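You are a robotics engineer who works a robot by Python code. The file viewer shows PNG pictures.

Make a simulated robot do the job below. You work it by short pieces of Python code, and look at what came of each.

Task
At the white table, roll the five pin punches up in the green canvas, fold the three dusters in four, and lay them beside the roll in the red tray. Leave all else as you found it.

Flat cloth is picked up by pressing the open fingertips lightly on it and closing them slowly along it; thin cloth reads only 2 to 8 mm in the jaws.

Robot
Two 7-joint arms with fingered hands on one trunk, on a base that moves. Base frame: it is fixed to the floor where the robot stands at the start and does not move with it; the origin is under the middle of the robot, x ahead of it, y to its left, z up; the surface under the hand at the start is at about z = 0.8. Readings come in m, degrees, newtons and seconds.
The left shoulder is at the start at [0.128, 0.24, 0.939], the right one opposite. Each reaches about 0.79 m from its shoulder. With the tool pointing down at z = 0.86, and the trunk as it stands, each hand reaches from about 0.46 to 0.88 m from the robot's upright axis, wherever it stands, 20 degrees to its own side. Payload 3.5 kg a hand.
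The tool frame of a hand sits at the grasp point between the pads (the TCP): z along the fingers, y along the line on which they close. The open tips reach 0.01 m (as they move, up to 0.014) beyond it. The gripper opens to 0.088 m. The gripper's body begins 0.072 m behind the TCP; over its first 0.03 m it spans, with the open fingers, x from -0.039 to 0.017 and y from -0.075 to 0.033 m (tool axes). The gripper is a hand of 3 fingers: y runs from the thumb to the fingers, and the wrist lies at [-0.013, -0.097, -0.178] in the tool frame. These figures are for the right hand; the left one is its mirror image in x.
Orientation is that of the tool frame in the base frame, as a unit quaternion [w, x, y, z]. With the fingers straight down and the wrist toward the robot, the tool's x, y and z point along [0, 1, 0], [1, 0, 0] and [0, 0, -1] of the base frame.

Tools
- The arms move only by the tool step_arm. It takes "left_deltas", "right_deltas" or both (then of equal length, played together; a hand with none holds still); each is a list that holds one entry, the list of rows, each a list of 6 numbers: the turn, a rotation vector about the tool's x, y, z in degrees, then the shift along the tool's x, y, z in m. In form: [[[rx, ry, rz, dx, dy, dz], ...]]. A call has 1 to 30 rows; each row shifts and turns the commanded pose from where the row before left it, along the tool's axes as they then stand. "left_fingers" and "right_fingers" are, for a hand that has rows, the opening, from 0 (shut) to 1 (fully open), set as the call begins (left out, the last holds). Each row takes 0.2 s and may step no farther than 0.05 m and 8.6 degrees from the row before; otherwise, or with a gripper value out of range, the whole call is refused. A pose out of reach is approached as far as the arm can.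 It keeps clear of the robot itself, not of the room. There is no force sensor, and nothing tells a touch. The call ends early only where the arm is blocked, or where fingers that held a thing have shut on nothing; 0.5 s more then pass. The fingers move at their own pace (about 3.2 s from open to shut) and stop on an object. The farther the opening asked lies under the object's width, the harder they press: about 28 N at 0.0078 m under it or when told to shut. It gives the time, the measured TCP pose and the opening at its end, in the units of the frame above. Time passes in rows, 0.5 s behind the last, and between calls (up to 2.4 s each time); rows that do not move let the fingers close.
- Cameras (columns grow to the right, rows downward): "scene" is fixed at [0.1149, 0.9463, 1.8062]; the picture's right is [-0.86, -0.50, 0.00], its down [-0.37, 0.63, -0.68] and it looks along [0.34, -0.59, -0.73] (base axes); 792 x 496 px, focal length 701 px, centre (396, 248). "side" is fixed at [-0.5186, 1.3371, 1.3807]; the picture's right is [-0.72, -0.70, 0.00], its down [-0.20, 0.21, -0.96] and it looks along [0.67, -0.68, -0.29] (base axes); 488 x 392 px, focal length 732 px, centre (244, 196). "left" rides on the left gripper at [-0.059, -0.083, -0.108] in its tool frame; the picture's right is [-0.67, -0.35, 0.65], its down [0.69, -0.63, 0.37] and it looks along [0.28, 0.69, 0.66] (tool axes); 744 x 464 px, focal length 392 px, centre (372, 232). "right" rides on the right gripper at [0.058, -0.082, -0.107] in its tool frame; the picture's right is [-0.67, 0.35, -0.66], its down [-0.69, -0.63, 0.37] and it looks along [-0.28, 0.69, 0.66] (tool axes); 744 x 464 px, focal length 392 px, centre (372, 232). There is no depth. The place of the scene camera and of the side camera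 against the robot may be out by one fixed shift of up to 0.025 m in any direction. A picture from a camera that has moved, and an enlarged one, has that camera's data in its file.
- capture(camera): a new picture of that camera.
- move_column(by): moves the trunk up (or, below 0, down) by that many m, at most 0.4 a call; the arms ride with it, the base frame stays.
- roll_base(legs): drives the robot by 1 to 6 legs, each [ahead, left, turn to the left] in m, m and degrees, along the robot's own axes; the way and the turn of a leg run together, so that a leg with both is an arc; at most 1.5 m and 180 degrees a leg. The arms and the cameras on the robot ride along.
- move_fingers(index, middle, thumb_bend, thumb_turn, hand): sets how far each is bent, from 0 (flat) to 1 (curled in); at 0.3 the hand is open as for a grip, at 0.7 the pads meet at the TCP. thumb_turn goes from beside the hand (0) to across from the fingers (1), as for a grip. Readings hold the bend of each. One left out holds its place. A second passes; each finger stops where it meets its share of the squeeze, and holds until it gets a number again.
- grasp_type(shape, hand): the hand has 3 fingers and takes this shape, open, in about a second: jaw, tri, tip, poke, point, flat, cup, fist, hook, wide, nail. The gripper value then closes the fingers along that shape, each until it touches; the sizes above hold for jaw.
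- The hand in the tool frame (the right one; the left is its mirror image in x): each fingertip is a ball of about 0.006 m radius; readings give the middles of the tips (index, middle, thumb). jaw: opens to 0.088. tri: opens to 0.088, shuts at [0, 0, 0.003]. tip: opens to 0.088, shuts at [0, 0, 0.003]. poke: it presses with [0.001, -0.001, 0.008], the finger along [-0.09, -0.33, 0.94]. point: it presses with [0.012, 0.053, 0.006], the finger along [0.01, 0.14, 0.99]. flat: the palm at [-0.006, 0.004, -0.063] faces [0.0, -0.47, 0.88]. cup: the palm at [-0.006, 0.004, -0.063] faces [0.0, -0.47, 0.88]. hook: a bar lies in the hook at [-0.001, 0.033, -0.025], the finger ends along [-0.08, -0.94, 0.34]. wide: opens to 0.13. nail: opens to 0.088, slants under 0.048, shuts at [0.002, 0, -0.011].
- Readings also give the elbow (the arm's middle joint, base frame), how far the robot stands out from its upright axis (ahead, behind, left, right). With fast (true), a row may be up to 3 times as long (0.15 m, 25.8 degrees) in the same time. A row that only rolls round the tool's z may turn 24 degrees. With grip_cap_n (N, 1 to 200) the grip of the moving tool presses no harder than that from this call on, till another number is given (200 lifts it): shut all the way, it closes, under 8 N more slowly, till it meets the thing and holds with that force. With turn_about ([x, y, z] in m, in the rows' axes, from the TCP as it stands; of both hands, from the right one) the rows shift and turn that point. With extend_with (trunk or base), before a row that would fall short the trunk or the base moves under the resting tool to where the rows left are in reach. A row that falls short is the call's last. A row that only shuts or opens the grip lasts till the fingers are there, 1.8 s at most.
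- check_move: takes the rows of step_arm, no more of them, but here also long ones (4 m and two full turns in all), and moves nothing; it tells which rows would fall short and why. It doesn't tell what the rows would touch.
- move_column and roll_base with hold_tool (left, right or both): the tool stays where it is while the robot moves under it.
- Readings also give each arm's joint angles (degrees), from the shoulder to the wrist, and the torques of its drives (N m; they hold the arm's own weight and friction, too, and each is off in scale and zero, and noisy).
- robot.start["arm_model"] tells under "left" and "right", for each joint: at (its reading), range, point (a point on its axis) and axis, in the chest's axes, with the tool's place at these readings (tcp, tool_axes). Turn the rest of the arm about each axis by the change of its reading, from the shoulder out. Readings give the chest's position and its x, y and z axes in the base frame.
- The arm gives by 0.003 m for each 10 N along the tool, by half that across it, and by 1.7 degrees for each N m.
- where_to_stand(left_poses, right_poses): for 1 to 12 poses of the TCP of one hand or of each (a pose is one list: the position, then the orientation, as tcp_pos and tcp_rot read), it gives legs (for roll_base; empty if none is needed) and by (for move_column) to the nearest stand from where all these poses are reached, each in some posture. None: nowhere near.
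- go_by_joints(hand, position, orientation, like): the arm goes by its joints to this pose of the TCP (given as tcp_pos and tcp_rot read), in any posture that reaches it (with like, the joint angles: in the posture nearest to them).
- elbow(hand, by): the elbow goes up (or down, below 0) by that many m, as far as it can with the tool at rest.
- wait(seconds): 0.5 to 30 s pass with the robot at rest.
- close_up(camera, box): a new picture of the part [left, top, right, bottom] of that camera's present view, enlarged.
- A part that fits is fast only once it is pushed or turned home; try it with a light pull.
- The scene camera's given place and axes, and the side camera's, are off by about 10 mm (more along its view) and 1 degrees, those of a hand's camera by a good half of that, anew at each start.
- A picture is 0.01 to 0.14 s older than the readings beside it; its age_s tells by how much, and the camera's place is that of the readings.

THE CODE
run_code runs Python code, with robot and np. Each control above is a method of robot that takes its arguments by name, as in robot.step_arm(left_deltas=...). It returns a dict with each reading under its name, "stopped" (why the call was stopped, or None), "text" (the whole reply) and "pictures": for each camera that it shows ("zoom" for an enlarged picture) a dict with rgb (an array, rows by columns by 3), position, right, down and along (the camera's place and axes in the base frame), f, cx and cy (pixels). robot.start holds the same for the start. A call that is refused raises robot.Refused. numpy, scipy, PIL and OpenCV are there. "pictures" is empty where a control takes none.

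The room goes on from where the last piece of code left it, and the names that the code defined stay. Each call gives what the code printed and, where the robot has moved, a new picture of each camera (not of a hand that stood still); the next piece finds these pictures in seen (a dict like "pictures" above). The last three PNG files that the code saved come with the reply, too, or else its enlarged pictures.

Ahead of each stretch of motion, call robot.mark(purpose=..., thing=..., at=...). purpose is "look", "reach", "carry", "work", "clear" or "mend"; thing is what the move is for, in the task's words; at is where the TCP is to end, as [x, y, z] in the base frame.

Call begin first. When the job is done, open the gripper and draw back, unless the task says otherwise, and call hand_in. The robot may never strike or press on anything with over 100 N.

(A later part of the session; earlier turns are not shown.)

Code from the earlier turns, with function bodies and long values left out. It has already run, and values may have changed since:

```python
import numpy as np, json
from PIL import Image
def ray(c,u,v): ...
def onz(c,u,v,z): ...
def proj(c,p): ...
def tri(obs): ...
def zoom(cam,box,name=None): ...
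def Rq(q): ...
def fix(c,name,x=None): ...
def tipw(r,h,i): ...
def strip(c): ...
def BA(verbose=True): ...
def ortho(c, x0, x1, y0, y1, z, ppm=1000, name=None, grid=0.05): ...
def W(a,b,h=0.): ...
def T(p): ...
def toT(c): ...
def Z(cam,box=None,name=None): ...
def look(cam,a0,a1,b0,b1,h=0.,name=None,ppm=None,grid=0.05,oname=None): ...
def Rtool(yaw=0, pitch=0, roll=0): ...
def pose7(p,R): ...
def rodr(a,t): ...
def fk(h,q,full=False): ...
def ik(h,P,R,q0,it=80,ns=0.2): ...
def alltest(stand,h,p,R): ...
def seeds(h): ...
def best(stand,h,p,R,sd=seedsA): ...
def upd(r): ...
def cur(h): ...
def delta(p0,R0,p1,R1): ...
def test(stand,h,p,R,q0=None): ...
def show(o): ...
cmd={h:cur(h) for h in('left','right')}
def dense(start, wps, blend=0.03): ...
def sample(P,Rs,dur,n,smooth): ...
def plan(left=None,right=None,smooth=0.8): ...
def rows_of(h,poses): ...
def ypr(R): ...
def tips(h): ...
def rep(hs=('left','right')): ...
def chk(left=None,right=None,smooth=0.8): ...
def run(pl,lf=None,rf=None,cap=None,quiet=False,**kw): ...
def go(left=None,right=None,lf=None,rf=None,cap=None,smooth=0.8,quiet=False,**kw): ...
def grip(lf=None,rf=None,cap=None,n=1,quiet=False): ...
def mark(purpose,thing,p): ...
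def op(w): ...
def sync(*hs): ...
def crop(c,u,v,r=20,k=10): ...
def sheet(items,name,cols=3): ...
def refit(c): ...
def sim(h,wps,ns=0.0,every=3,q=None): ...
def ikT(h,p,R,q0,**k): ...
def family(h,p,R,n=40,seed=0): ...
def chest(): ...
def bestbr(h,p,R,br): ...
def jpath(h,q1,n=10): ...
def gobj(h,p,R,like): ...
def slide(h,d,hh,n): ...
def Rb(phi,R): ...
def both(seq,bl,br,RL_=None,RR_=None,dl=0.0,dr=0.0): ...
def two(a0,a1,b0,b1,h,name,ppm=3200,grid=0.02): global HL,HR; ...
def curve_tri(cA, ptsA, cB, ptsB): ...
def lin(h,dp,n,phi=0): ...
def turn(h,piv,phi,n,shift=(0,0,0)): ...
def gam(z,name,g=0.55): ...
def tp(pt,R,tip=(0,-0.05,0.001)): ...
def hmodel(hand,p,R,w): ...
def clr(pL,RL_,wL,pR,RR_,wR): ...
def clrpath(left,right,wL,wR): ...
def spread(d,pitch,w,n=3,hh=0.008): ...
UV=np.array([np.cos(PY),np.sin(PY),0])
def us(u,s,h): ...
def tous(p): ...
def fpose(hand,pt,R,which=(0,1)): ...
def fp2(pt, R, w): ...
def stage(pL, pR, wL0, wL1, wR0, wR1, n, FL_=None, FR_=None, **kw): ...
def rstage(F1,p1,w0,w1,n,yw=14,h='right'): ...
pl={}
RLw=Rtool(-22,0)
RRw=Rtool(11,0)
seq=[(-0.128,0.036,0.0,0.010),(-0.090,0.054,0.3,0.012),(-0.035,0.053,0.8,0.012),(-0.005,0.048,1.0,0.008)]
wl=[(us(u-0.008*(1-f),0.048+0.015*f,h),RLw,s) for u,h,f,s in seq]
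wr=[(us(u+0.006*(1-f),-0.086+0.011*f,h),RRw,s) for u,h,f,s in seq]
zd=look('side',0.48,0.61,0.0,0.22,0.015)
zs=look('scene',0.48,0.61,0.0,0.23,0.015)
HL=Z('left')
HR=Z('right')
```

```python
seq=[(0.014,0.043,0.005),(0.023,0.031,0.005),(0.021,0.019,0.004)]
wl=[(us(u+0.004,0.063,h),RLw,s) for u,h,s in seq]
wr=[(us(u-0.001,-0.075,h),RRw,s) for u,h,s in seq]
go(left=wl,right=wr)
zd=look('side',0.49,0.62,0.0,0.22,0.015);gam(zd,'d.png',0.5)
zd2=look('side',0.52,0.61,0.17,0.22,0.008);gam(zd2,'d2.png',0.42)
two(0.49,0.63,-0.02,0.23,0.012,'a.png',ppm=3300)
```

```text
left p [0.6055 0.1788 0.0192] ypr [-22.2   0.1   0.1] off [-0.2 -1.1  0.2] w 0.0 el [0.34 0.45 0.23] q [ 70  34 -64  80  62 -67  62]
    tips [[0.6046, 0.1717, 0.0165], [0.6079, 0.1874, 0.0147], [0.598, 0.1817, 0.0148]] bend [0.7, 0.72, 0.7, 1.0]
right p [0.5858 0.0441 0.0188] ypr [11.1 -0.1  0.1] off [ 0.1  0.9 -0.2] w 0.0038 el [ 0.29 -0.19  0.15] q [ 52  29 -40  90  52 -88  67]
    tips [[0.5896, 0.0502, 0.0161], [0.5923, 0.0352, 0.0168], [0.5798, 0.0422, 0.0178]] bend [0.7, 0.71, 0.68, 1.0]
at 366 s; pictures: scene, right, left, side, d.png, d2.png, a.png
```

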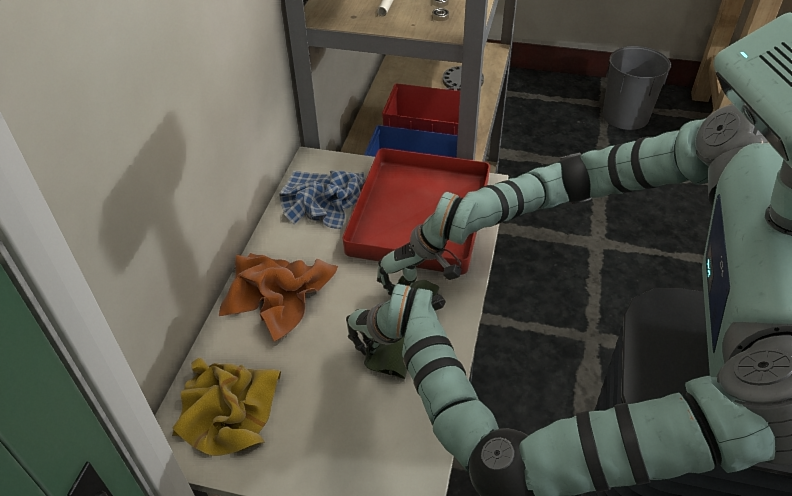

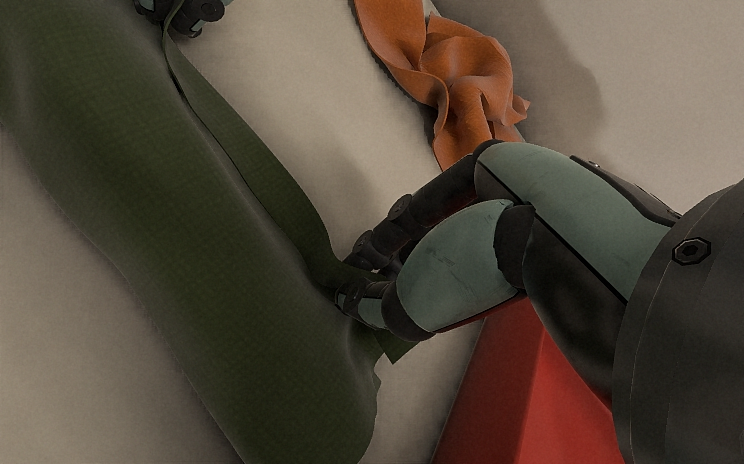

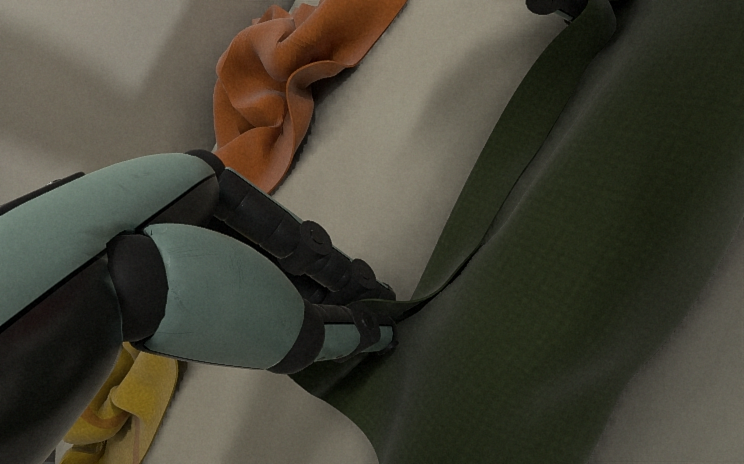

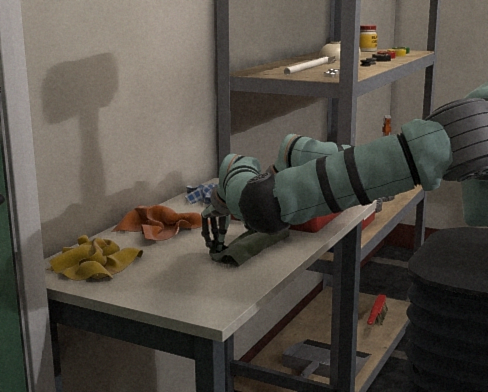

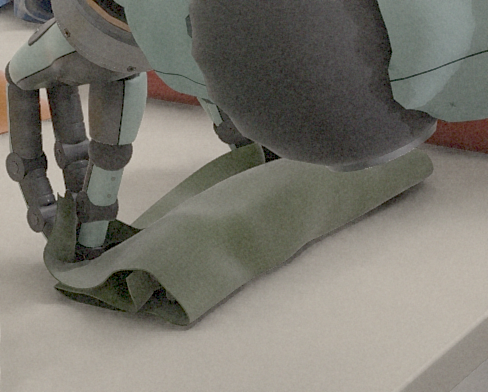

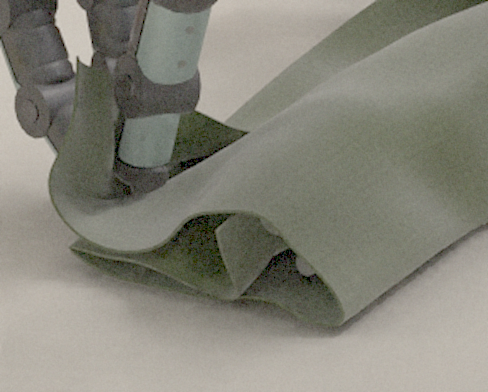

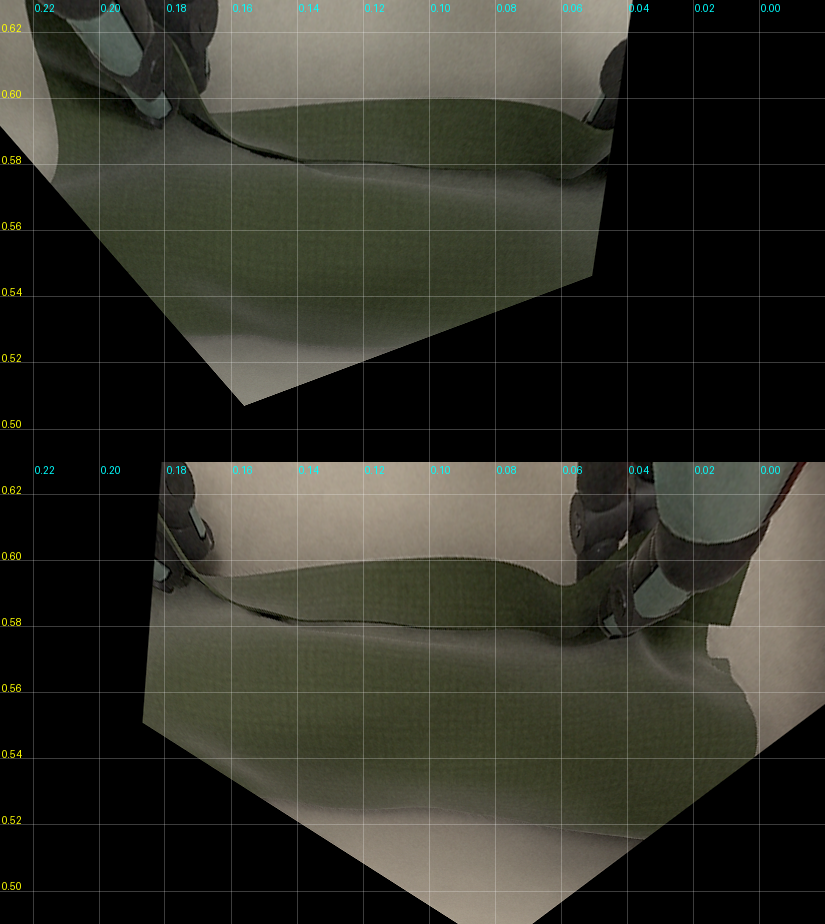

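```python
def thp(pt,R,w): return tuple(np.array(pt)-R@np.array([0,-w/2-0.0062,0.0032]))
tl,tr=tips('left')[2],tips('right')[2]
RL2=Rtool(-22,10);RR2=Rtool(11,10)
mark('work','green canvas',thp(tr+UV*0.04,RR2,0.03))
n=5;pl={}
for h,t0,yw in(('left',tl,-22),('right',tr,11)):
    pl[h]=[]
    for i in range(n):
        s=(i+1)/n;R=Rtool(yw,10*s);pl[h].append((np.array(thp(t0+UV*0.002*s+[0,0,-0.002*s],R,0.03*s+(0.002 if h=='right' else -0.002)*(1-s))),R))
run(pl,lf=op(0.03),rf=op(0.03),quiet=True)
def tw(t0,du,hh): p=t0+UV*du;p[2]=hh;return p
go(left=[(thp(tw(tl,0.010,0.0088),RL2,0.03),RL2,0.005),(thp(tw(tl,0.036,0.0085),RL2,0.03),RL2,0.006)],
   right=[(thp(tw(tr,0.012,0.0088),RR2,0.03),RR2,0.005),(thp(tw(tr,0.042,0.0085),RR2,0.03),RR2,0.006)])
zd=look('side',0.50,0.65,0.0,0.22,0.012);gam(zd,'d.png',0.5)
two(0.51,0.66,-0.02,0.23,0.004,'a.png',ppm=3300)
```

```text
left p [0.6526 0.1691 0.016 ] ypr [-22.1  10.   -0.1] off [-0.  -1.   0.7] w 0.0293 el [0.34 0.44 0.22] q [ 69  30 -63  72  50 -53  59]
    tips [[0.6702, 0.1563, 0.0166], [0.6756, 0.1695, 0.0164], [0.6325, 0.1768, 0.0096]] bend [0.57, 0.56, 0.58, 1.0]
right p [0.641  0.0425 0.0147] ypr [11.1  9.9  0. ] off [-0.5  1.  -0.6] w 0.0281 el [ 0.3  -0.19  0.16] q [ 54  28 -42  81  40 -70  61]
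    tips [[0.6606, 0.0522, 0.0155], [0.6642, 0.037, 0.0152], [0.6201, 0.0387, 0.0077]] bend [0.57, 0.56, 0.57, 1.0]
at 371 s; pictures: scene, right, left, side, d.png, a.png
```

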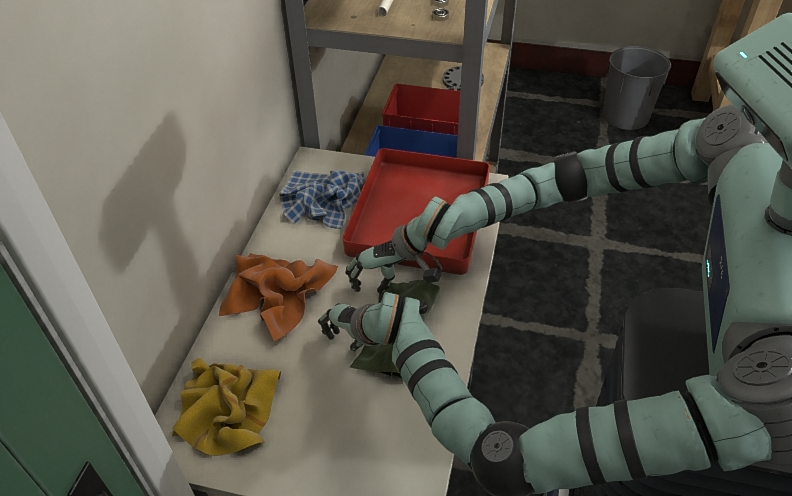

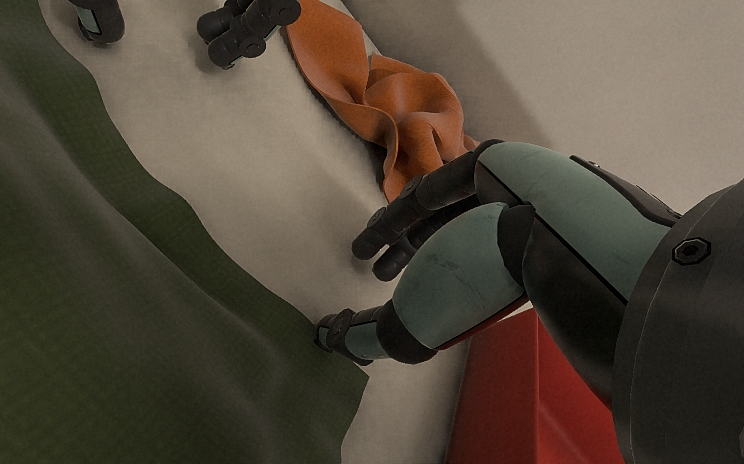

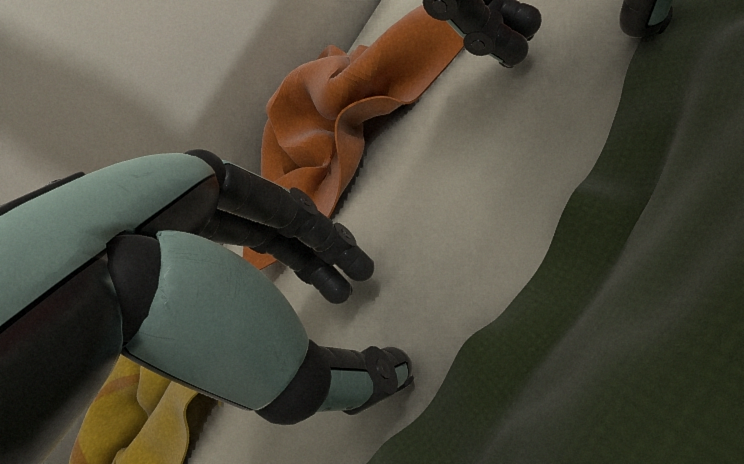

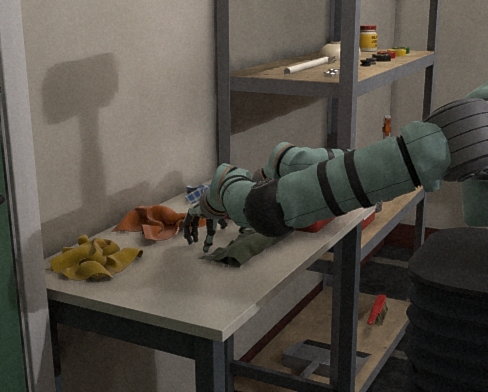

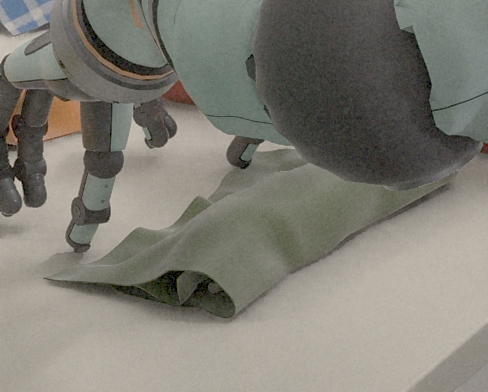

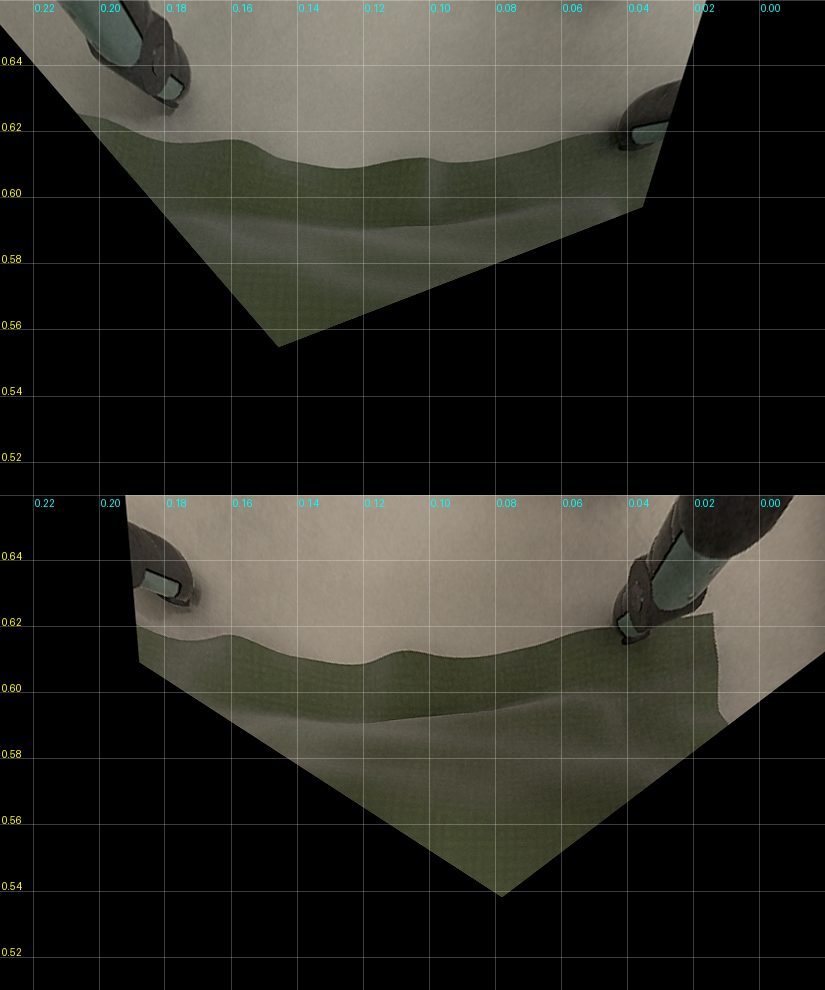

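```python
RG=Rtool(-6.3,-0.8,0)
wl=[((0.648,0.178,0.055),RL2,0.015),((0.60,0.26,0.07),Rtool(-45,4,0),0.03),((0.545,0.305,0.05),Rtool(-70,0,0),0.03)]
wr=[((0.638,0.043,0.055),RR2,0.015),((0.59,0.075,0.068),Rtool(2,3,0),0.03),(us(-0.024,0.001,0.055),RG,0.02)]
print(clrpath(wl,wr,0.04,0.06))
r=robot.check_move(**{h+'_deltas':[rows_of(h,ps)] for h,ps in plan(wl,wr).items()});print(r['text'][:60])
if 'every row' in r['text']:
    mark('reach','roll',us(-0.024,0.001,0.008))
    go(left=wl,right=wr,rf=op(0.062))
    two(0.49,0.65,-0.02,0.24,0.008,'a.png',ppm=3300)
    zs=look('scene',0.49,0.65,-0.02,0.24,0.008);gam(zs,'s.png',0.55)
```

```text
(np.float64(0.031), 12, 12)
every row is in reach
left fingertips at the last pose, as n
left p [0.5443 0.3043 0.0507] ypr [-70.    0.   -0.3] off [-0.7 -0.7  0.7] w 0.0293 el [0.29 0.57 0.27] q [ 64  58 -59  89 114 -61 -20]
    tips [[0.5465, 0.2829, 0.0476], [0.5599, 0.2878, 0.0474], [0.5362, 0.3251, 0.0481]] bend [0.57, 0.56, 0.58, 1.0]
right p [0.5498 0.1249 0.0547] ypr [-6.3 -1.  -0.1] off [-0.5  1.3 -0.3] w 0.0623 el [ 0.3  -0.1   0.14] q [  56   12  -39   91   49 -119   98]
    tips [[0.5872, 0.1263, 0.0517], [0.5846, 0.1113, 0.0512], [0.5123, 0.1293, 0.0526]] bend [0.42, 0.42, 0.41, 0.99]
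at 374 s; pictures: scene, right, left, side, a.png, s.png
```

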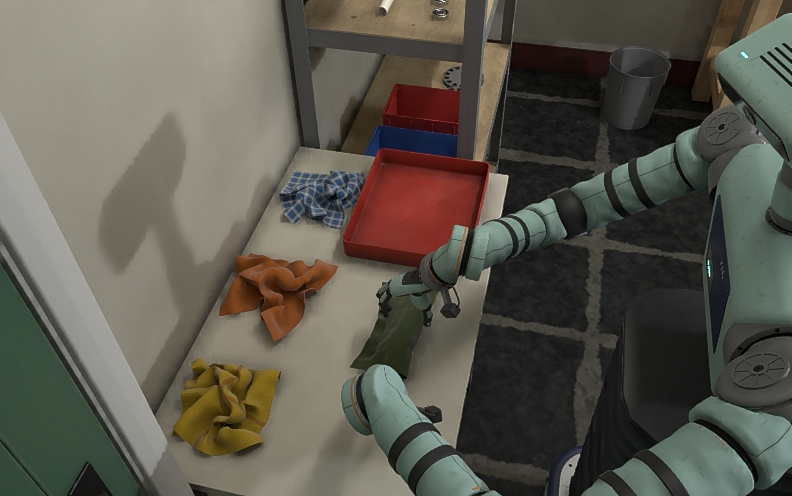

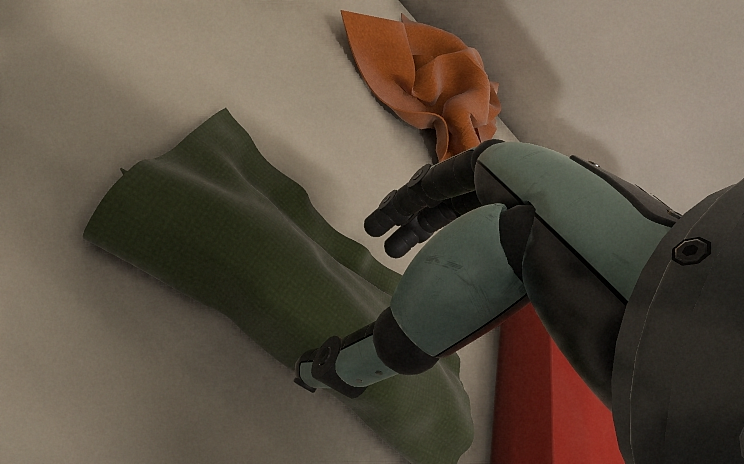

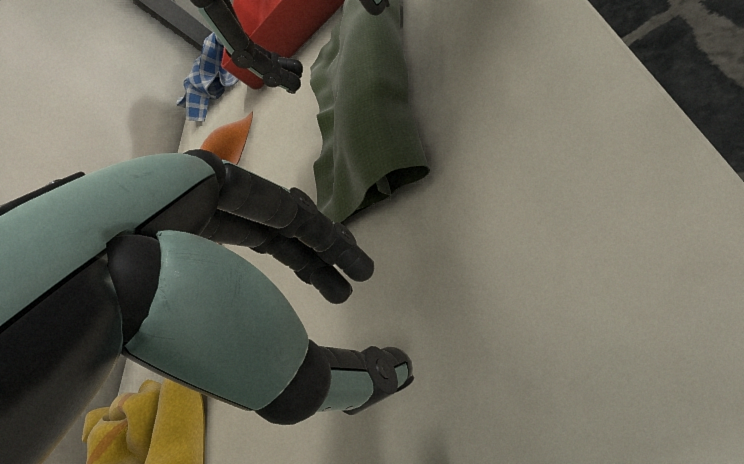

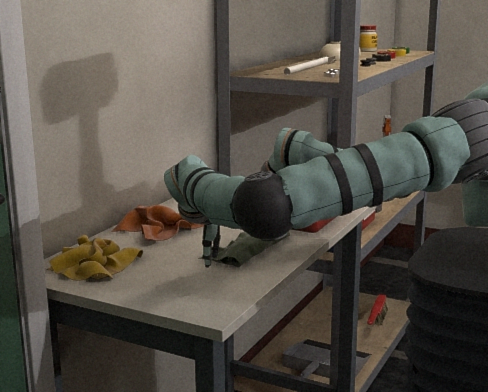

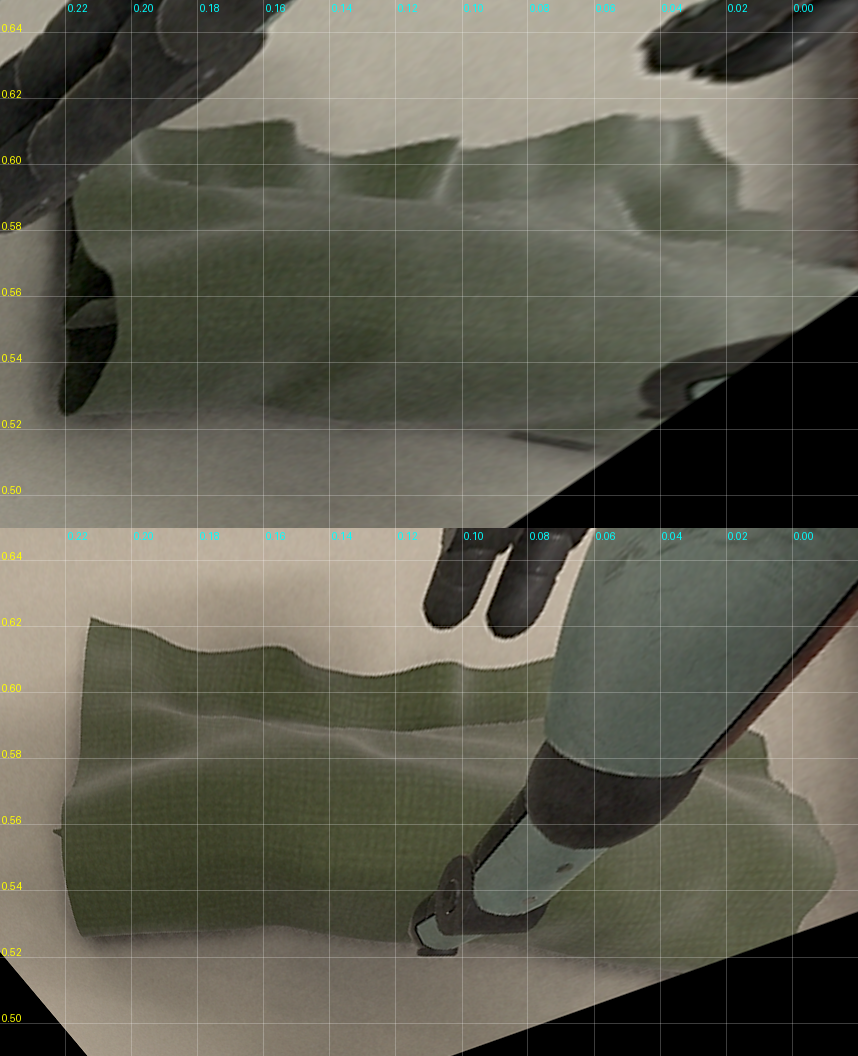

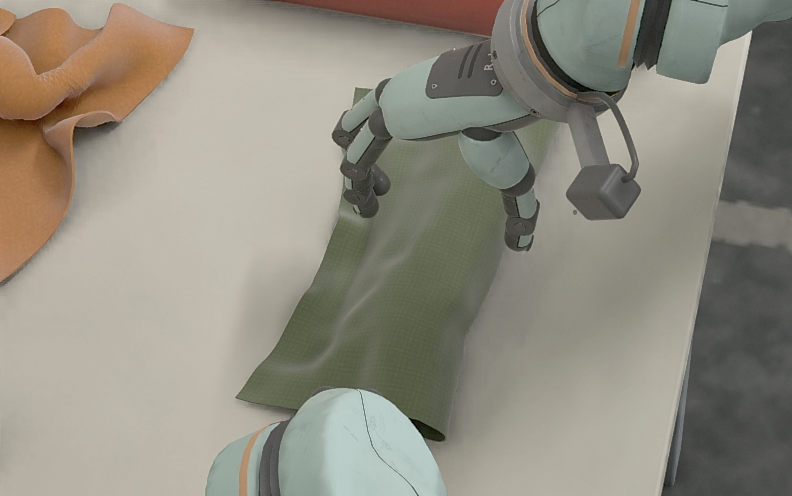

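```python
RG=Rtool(-6.3,0.3,0)
go(right=[(us(-0.0235,0.0,0.025),RG,0.012),(us(-0.0235,0.0,0.0085),RG,0.005)])
mark('carry','roll',(0.655,-0.187,0.012))
grip(rf=0,cap=12,n=2)
gam(Z('left',[250,0,520,230]),'l.png',0.5)
gam(Z('right'),'r.png',0.5)
zs=look('scene',0.49,0.65,-0.02,0.24,0.008);gam(zs,'s.png',0.55)
```

```text
right p [0.5502 0.1234 0.0097] ypr [-6.4  0.3  0.1] off [-0.5  0.8  1.2] w 0.0623 el [ 0.3  -0.12  0.13] q [  53   14  -45   88   43 -108   98]
    tips [[0.5877, 0.1248, 0.0075], [0.5851, 0.1097, 0.007], [0.5128, 0.1279, 0.0068]] bend [0.42, 0.42, 0.41, 0.99]
right p [0.5506 0.123  0.0098] ypr [-6.4  0.4  0. ] off [-0.1  0.4  1.3] w 0.0384 el [ 0.3  -0.12  0.13] q [  53   14  -45   88   43 -108   98]
    tips [[0.5749, 0.1258, 0.0067], [0.5748, 0.1118, 0.0061], [0.5224, 0.1256, 0.0065]] bend [0.54, 0.53, 0.52, 1.0]
at 379 s; pictures: scene, right, side, l.png, r.png, s.png
```

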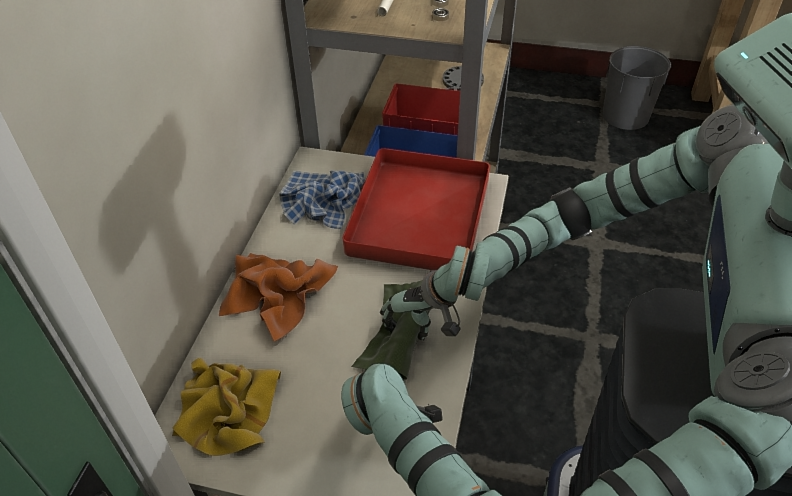

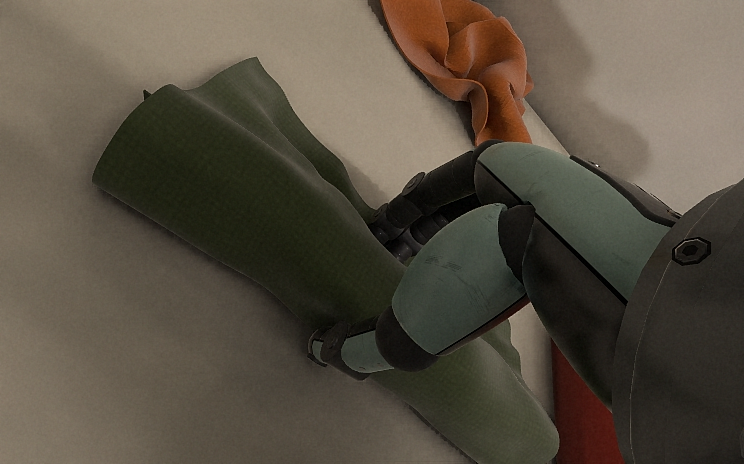

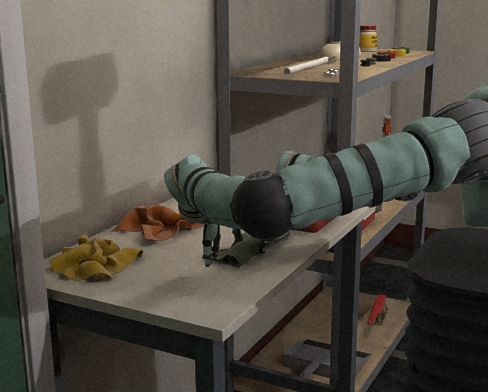

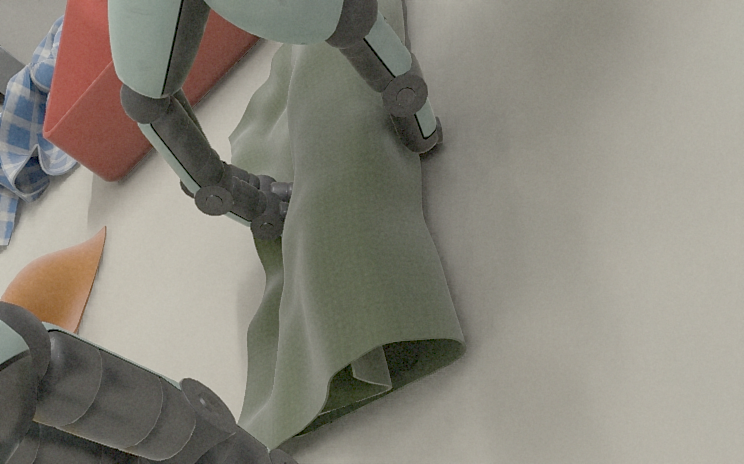

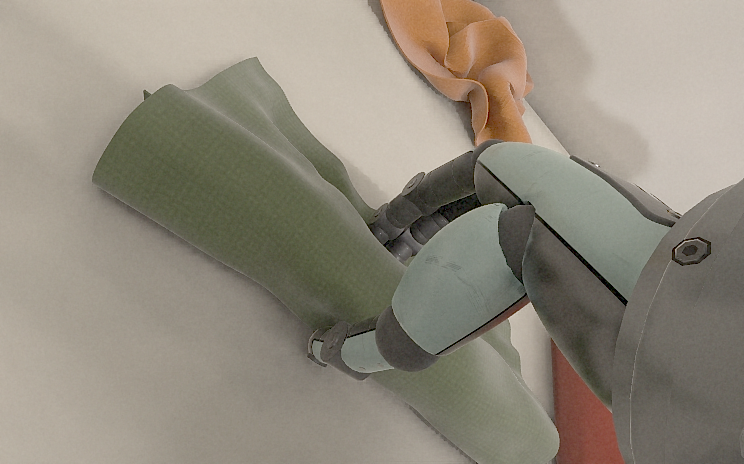

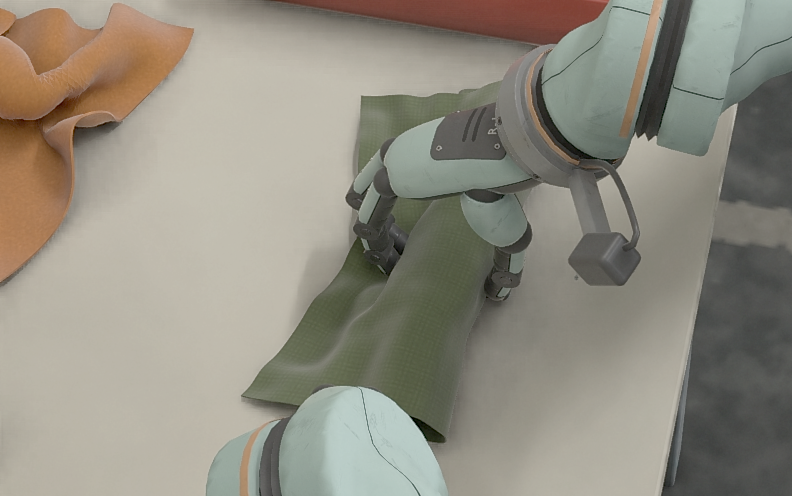

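```python
go(right=[(us(-0.0235,0.0,0.025),RG,0.003)])
gam(Z('left',[250,0,520,230]),'l.png',0.5)
zs=look('scene',0.49,0.65,-0.02,0.24,0.015);gam(zs,'s.png',0.55)
```

```text
right p [0.5504 0.1234 0.0249] ypr [-6.4  0.2  0.1] off [-0.2  0.9 -0.1] w 0.0255 el [ 0.3  -0.11  0.13] q [  54   13  -43   89   45 -112   98]
    tips [[0.5681, 0.1266, 0.0208], [0.5676, 0.1126, 0.0216], [0.5297, 0.1257, 0.0227]] bend [0.6, 0.59, 0.57, 1.0]
at 382 s; pictures: scene, right, side, l.png, s.png
```

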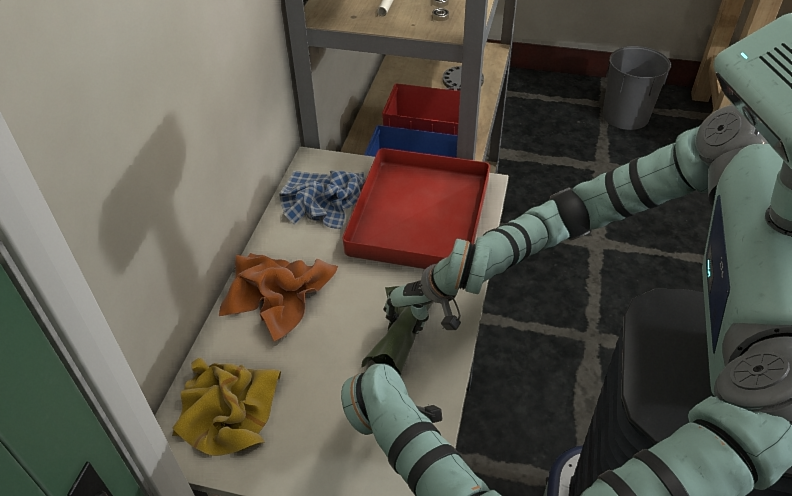

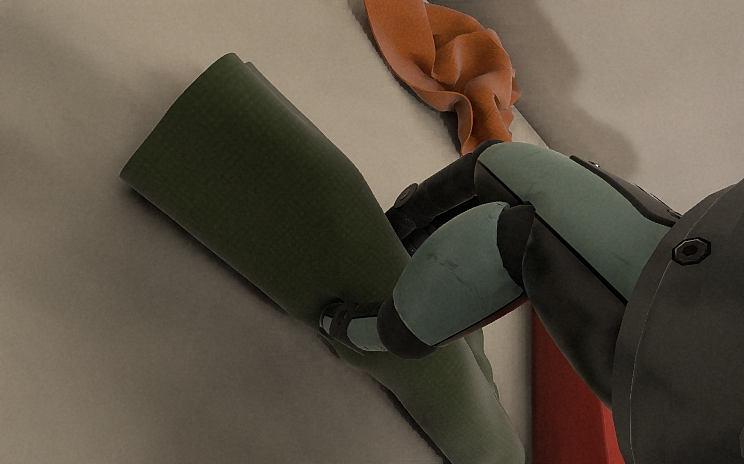

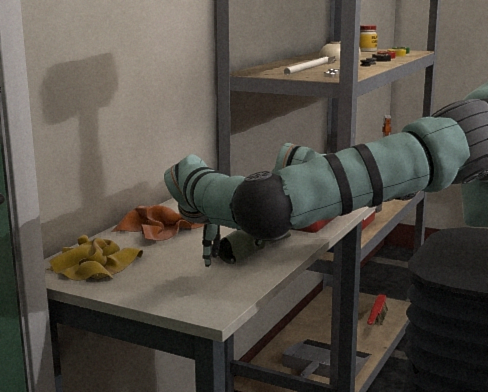

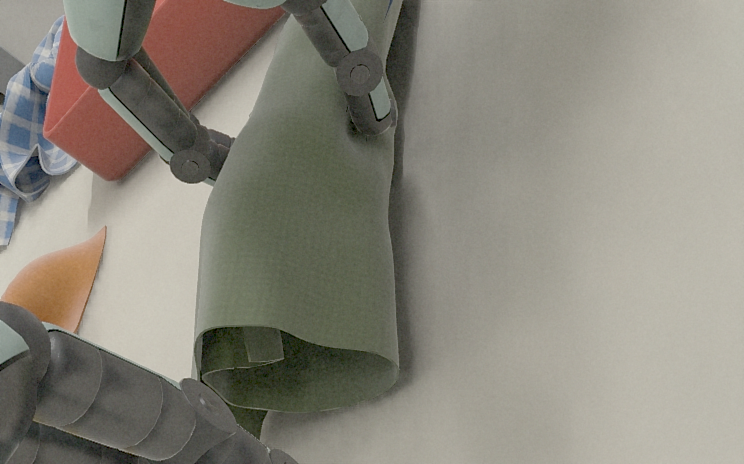

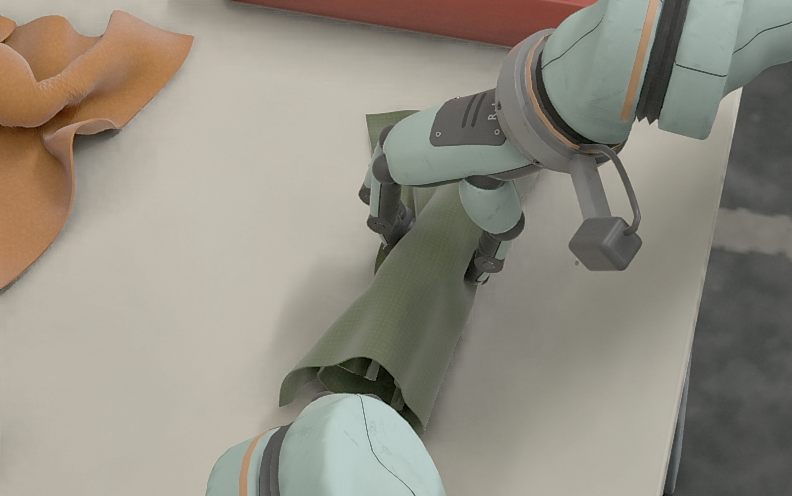

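```python
zd=look('side',0.52,0.61,0.14,0.23,0.012);Image.fromarray((255*(zd['rgb']/255.)**0.42).astype('u1')).resize((976,784),Image.BICUBIC).save('d.png')
gam(Z('right',[250,200,600,464]),'r.png',0.45)
HL=Z('left');z=Z('left',[290,0,440,110]);gam(z,'l.png',0.45)
rep(['right'])
```

```text
right p [0.5504 0.1234 0.0249] ypr [-6.4  0.2  0.1] off [-0.2  0.9 -0.1] w 0.0255 el [ 0.3  -0.11  0.13] q [  54   13  -43   89   45 -112   98]
    tips [[0.5681, 0.1266, 0.0208], [0.5676, 0.1126, 0.0216], [0.5297, 0.1257, 0.0227]] bend [0.6, 0.59, 0.57, 1.0]
at 382 s; pictures: d.png, r.png, l.png
```

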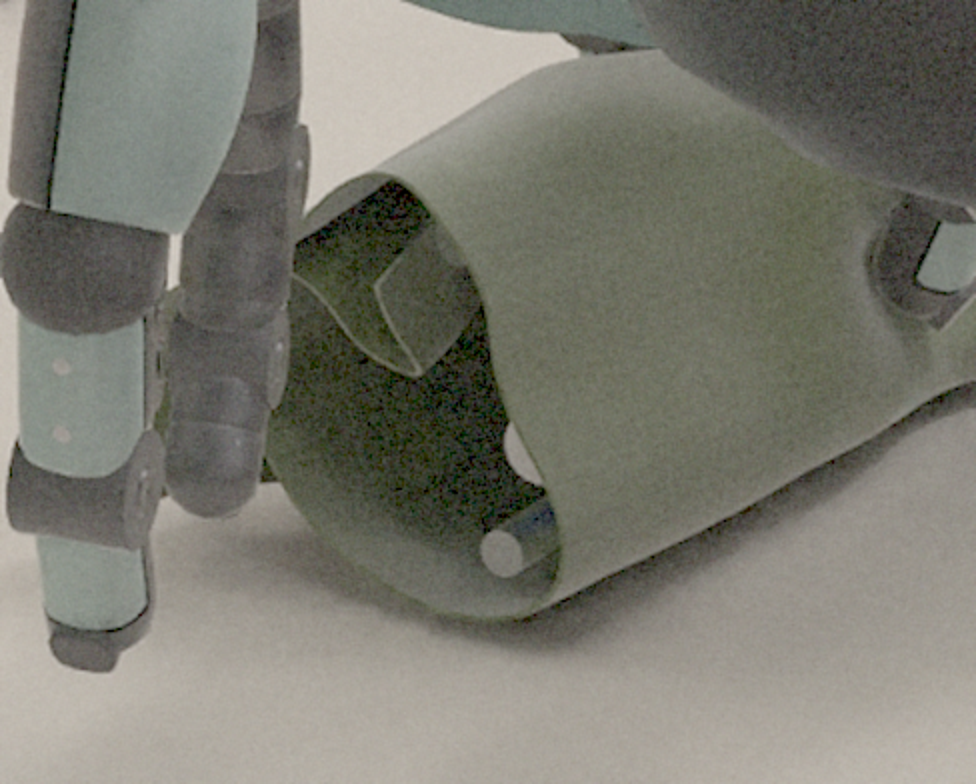

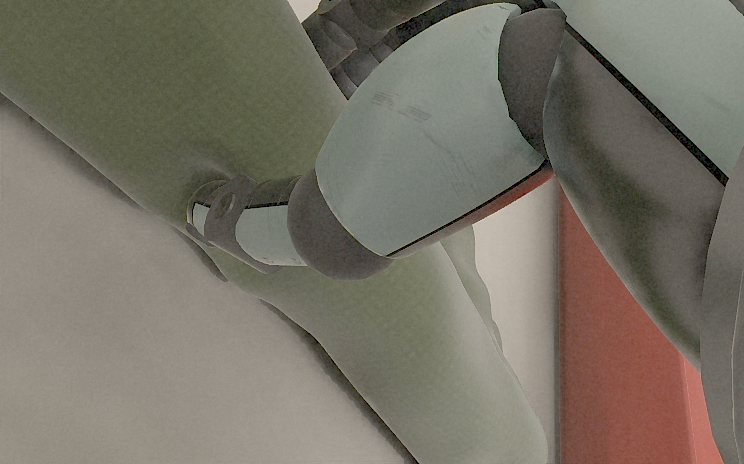

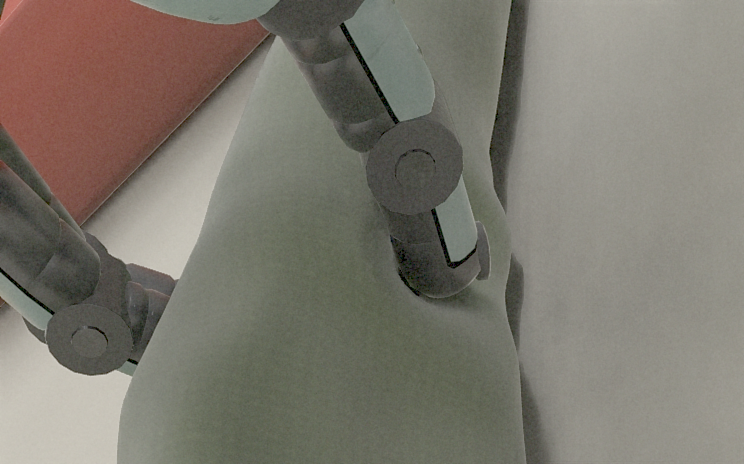

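```python
def onb(c,u,v,b):
    o=c['position'];d=c['along']+c['right']*(u-c['cx'])/c['f']+c['down']*(v-c['cy'])/c['f'];return np.round(o+d*(b-o[1])/d[1],4)
print('low',onb(zd,251,276,0.199),'next',onb(zd,265,226,0.205),'high',onb(zd,228,122,0.19),'top',onb(zd,192,88,0.218),'bottom',onb(zd,250,310,0.215))
zs=look('scene',0.53,0.60,0.17,0.23,0.02);gam(zs,'s.png',0.4)
z=Z('left',[310,150,420,220]);gam(z,'l.png',0.35)
```

```text
low [0.5558 0.199  0.006 ] next [0.5483 0.205  0.0227] high [0.5668 0.19   0.0418] top [0.5609 0.218  0.0609] bottom [0.5472 0.215  0.0043]
at 382 s; pictures: s.png, l.png
```

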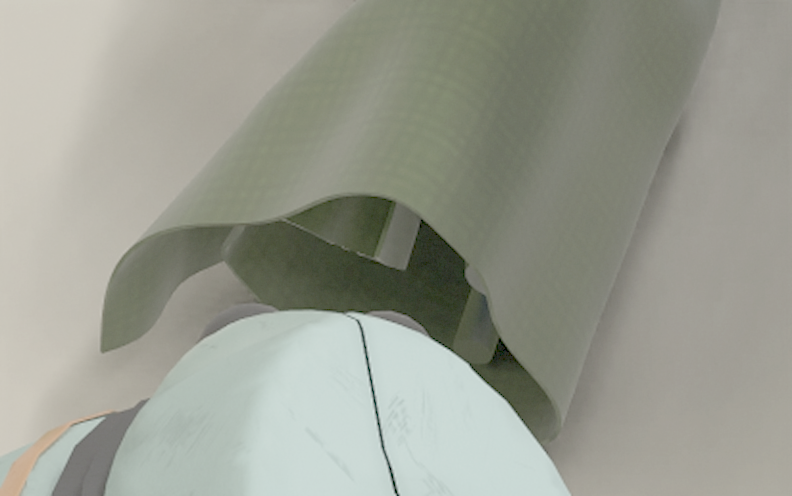

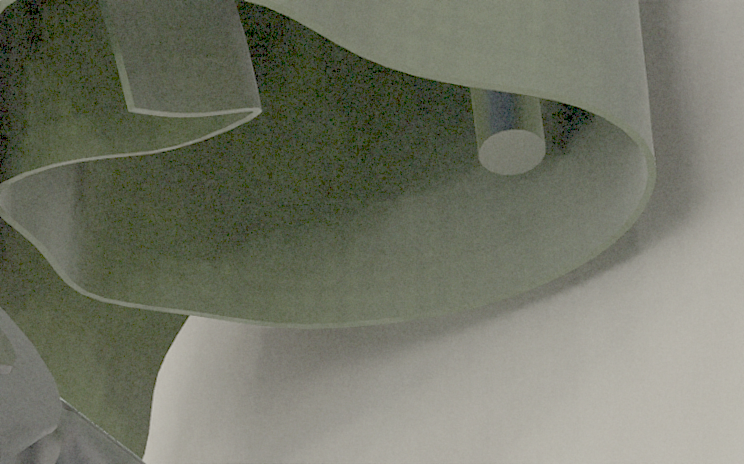

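```python
mark('mend','roll',us(-0.0235,0.0,0.013))
go(right=[(us(-0.0225,0.0,0.0125),RG,0.003)],quiet=True)
grip(rf=op(0.056),quiet=True)
RRc=Rtool(4,0,20)
go(right=[(us(-0.0225,0.0,0.052),RG,0.01),(us(-0.026,-0.038,0.058),RRc,0.015)])
zd=look('side',0.51,0.61,0.12,0.23,0.012);Image.fromarray((255*(zd['rgb']/255.)**0.42).astype('u1')).resize((976,784),Image.BICUBIC).save('d.png')
zs=look('scene',0.49,0.65,-0.02,0.24,0.008);gam(zs,'s.png',0.55)
gam(Z('left',[280,0,480,230]),'l.png',0.45)
```

```text
STOPPED stopped in row 5 (right hand): the held thing left the tool; the commanded pose is now the measured one
right p [0.5507 0.1225 0.0458] ypr [-5.9  0.5  0.7] off [  6.7  37.5 -12.2] w 0.0562 el [ 0.3  -0.11  0.14] q [  54   13  -40   92   47 -115   98]
    tips [[0.5849, 0.1256, 0.0413], [0.5838, 0.1104, 0.0426], [0.517, 0.1255, 0.0426]] bend [0.44, 0.45, 0.45, 0.99]
Traceback (most recent call last):
  File "code183", line 5, in <module>
    go(right=[(us(-0.0225,0.0,0.052),RG,0.01),(us(-0.026,-0.038,0.058),RRc,0.015)])
    ~~^^^^^^^^^^^^^^^^^^^^^^^^^^^^^^^^^^^^^^^^^^^^^^^^^^^^^^^^^^^^^^^^^^^^^^^^^^^^^
  File "code15", line 72, in go
    return run(plan(left,right,smooth),lf,rf,cap,quiet,**kw)
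  File "code15", line 68, in run
    raise RuntimeError('stopped')
RuntimeError: stopped
at 386 s; pictures: scene, right, side
```

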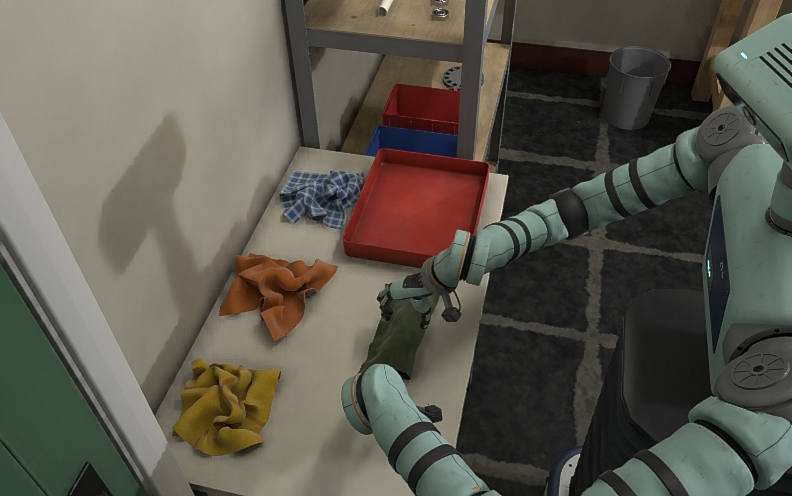

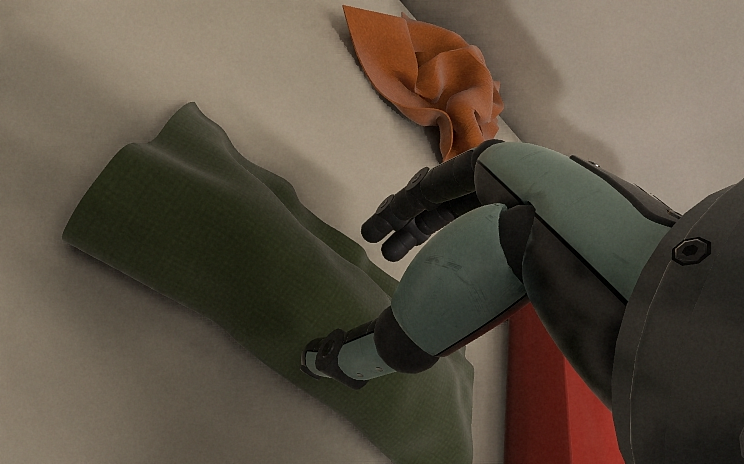

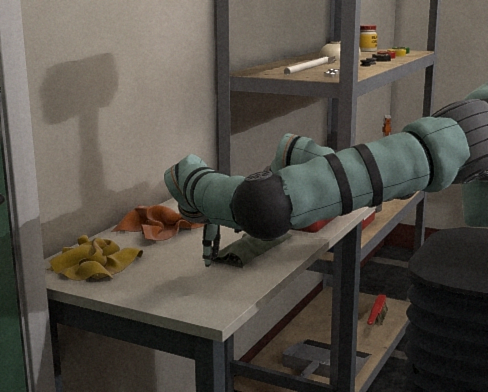

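```python
zd=look('side',0.51,0.61,0.12,0.23,0.012);Image.fromarray((255*(zd['rgb']/255.)**0.42).astype('u1')).resize((976,784),Image.BICUBIC).save('d.png')
two(0.49,0.65,-0.02,0.24,0.008,'a.png',ppm=3300)
gam(Z('left',[280,0,480,230]),'l.png',0.45)
```

```text
at 386 s; pictures: d.png, a.png, l.png
```

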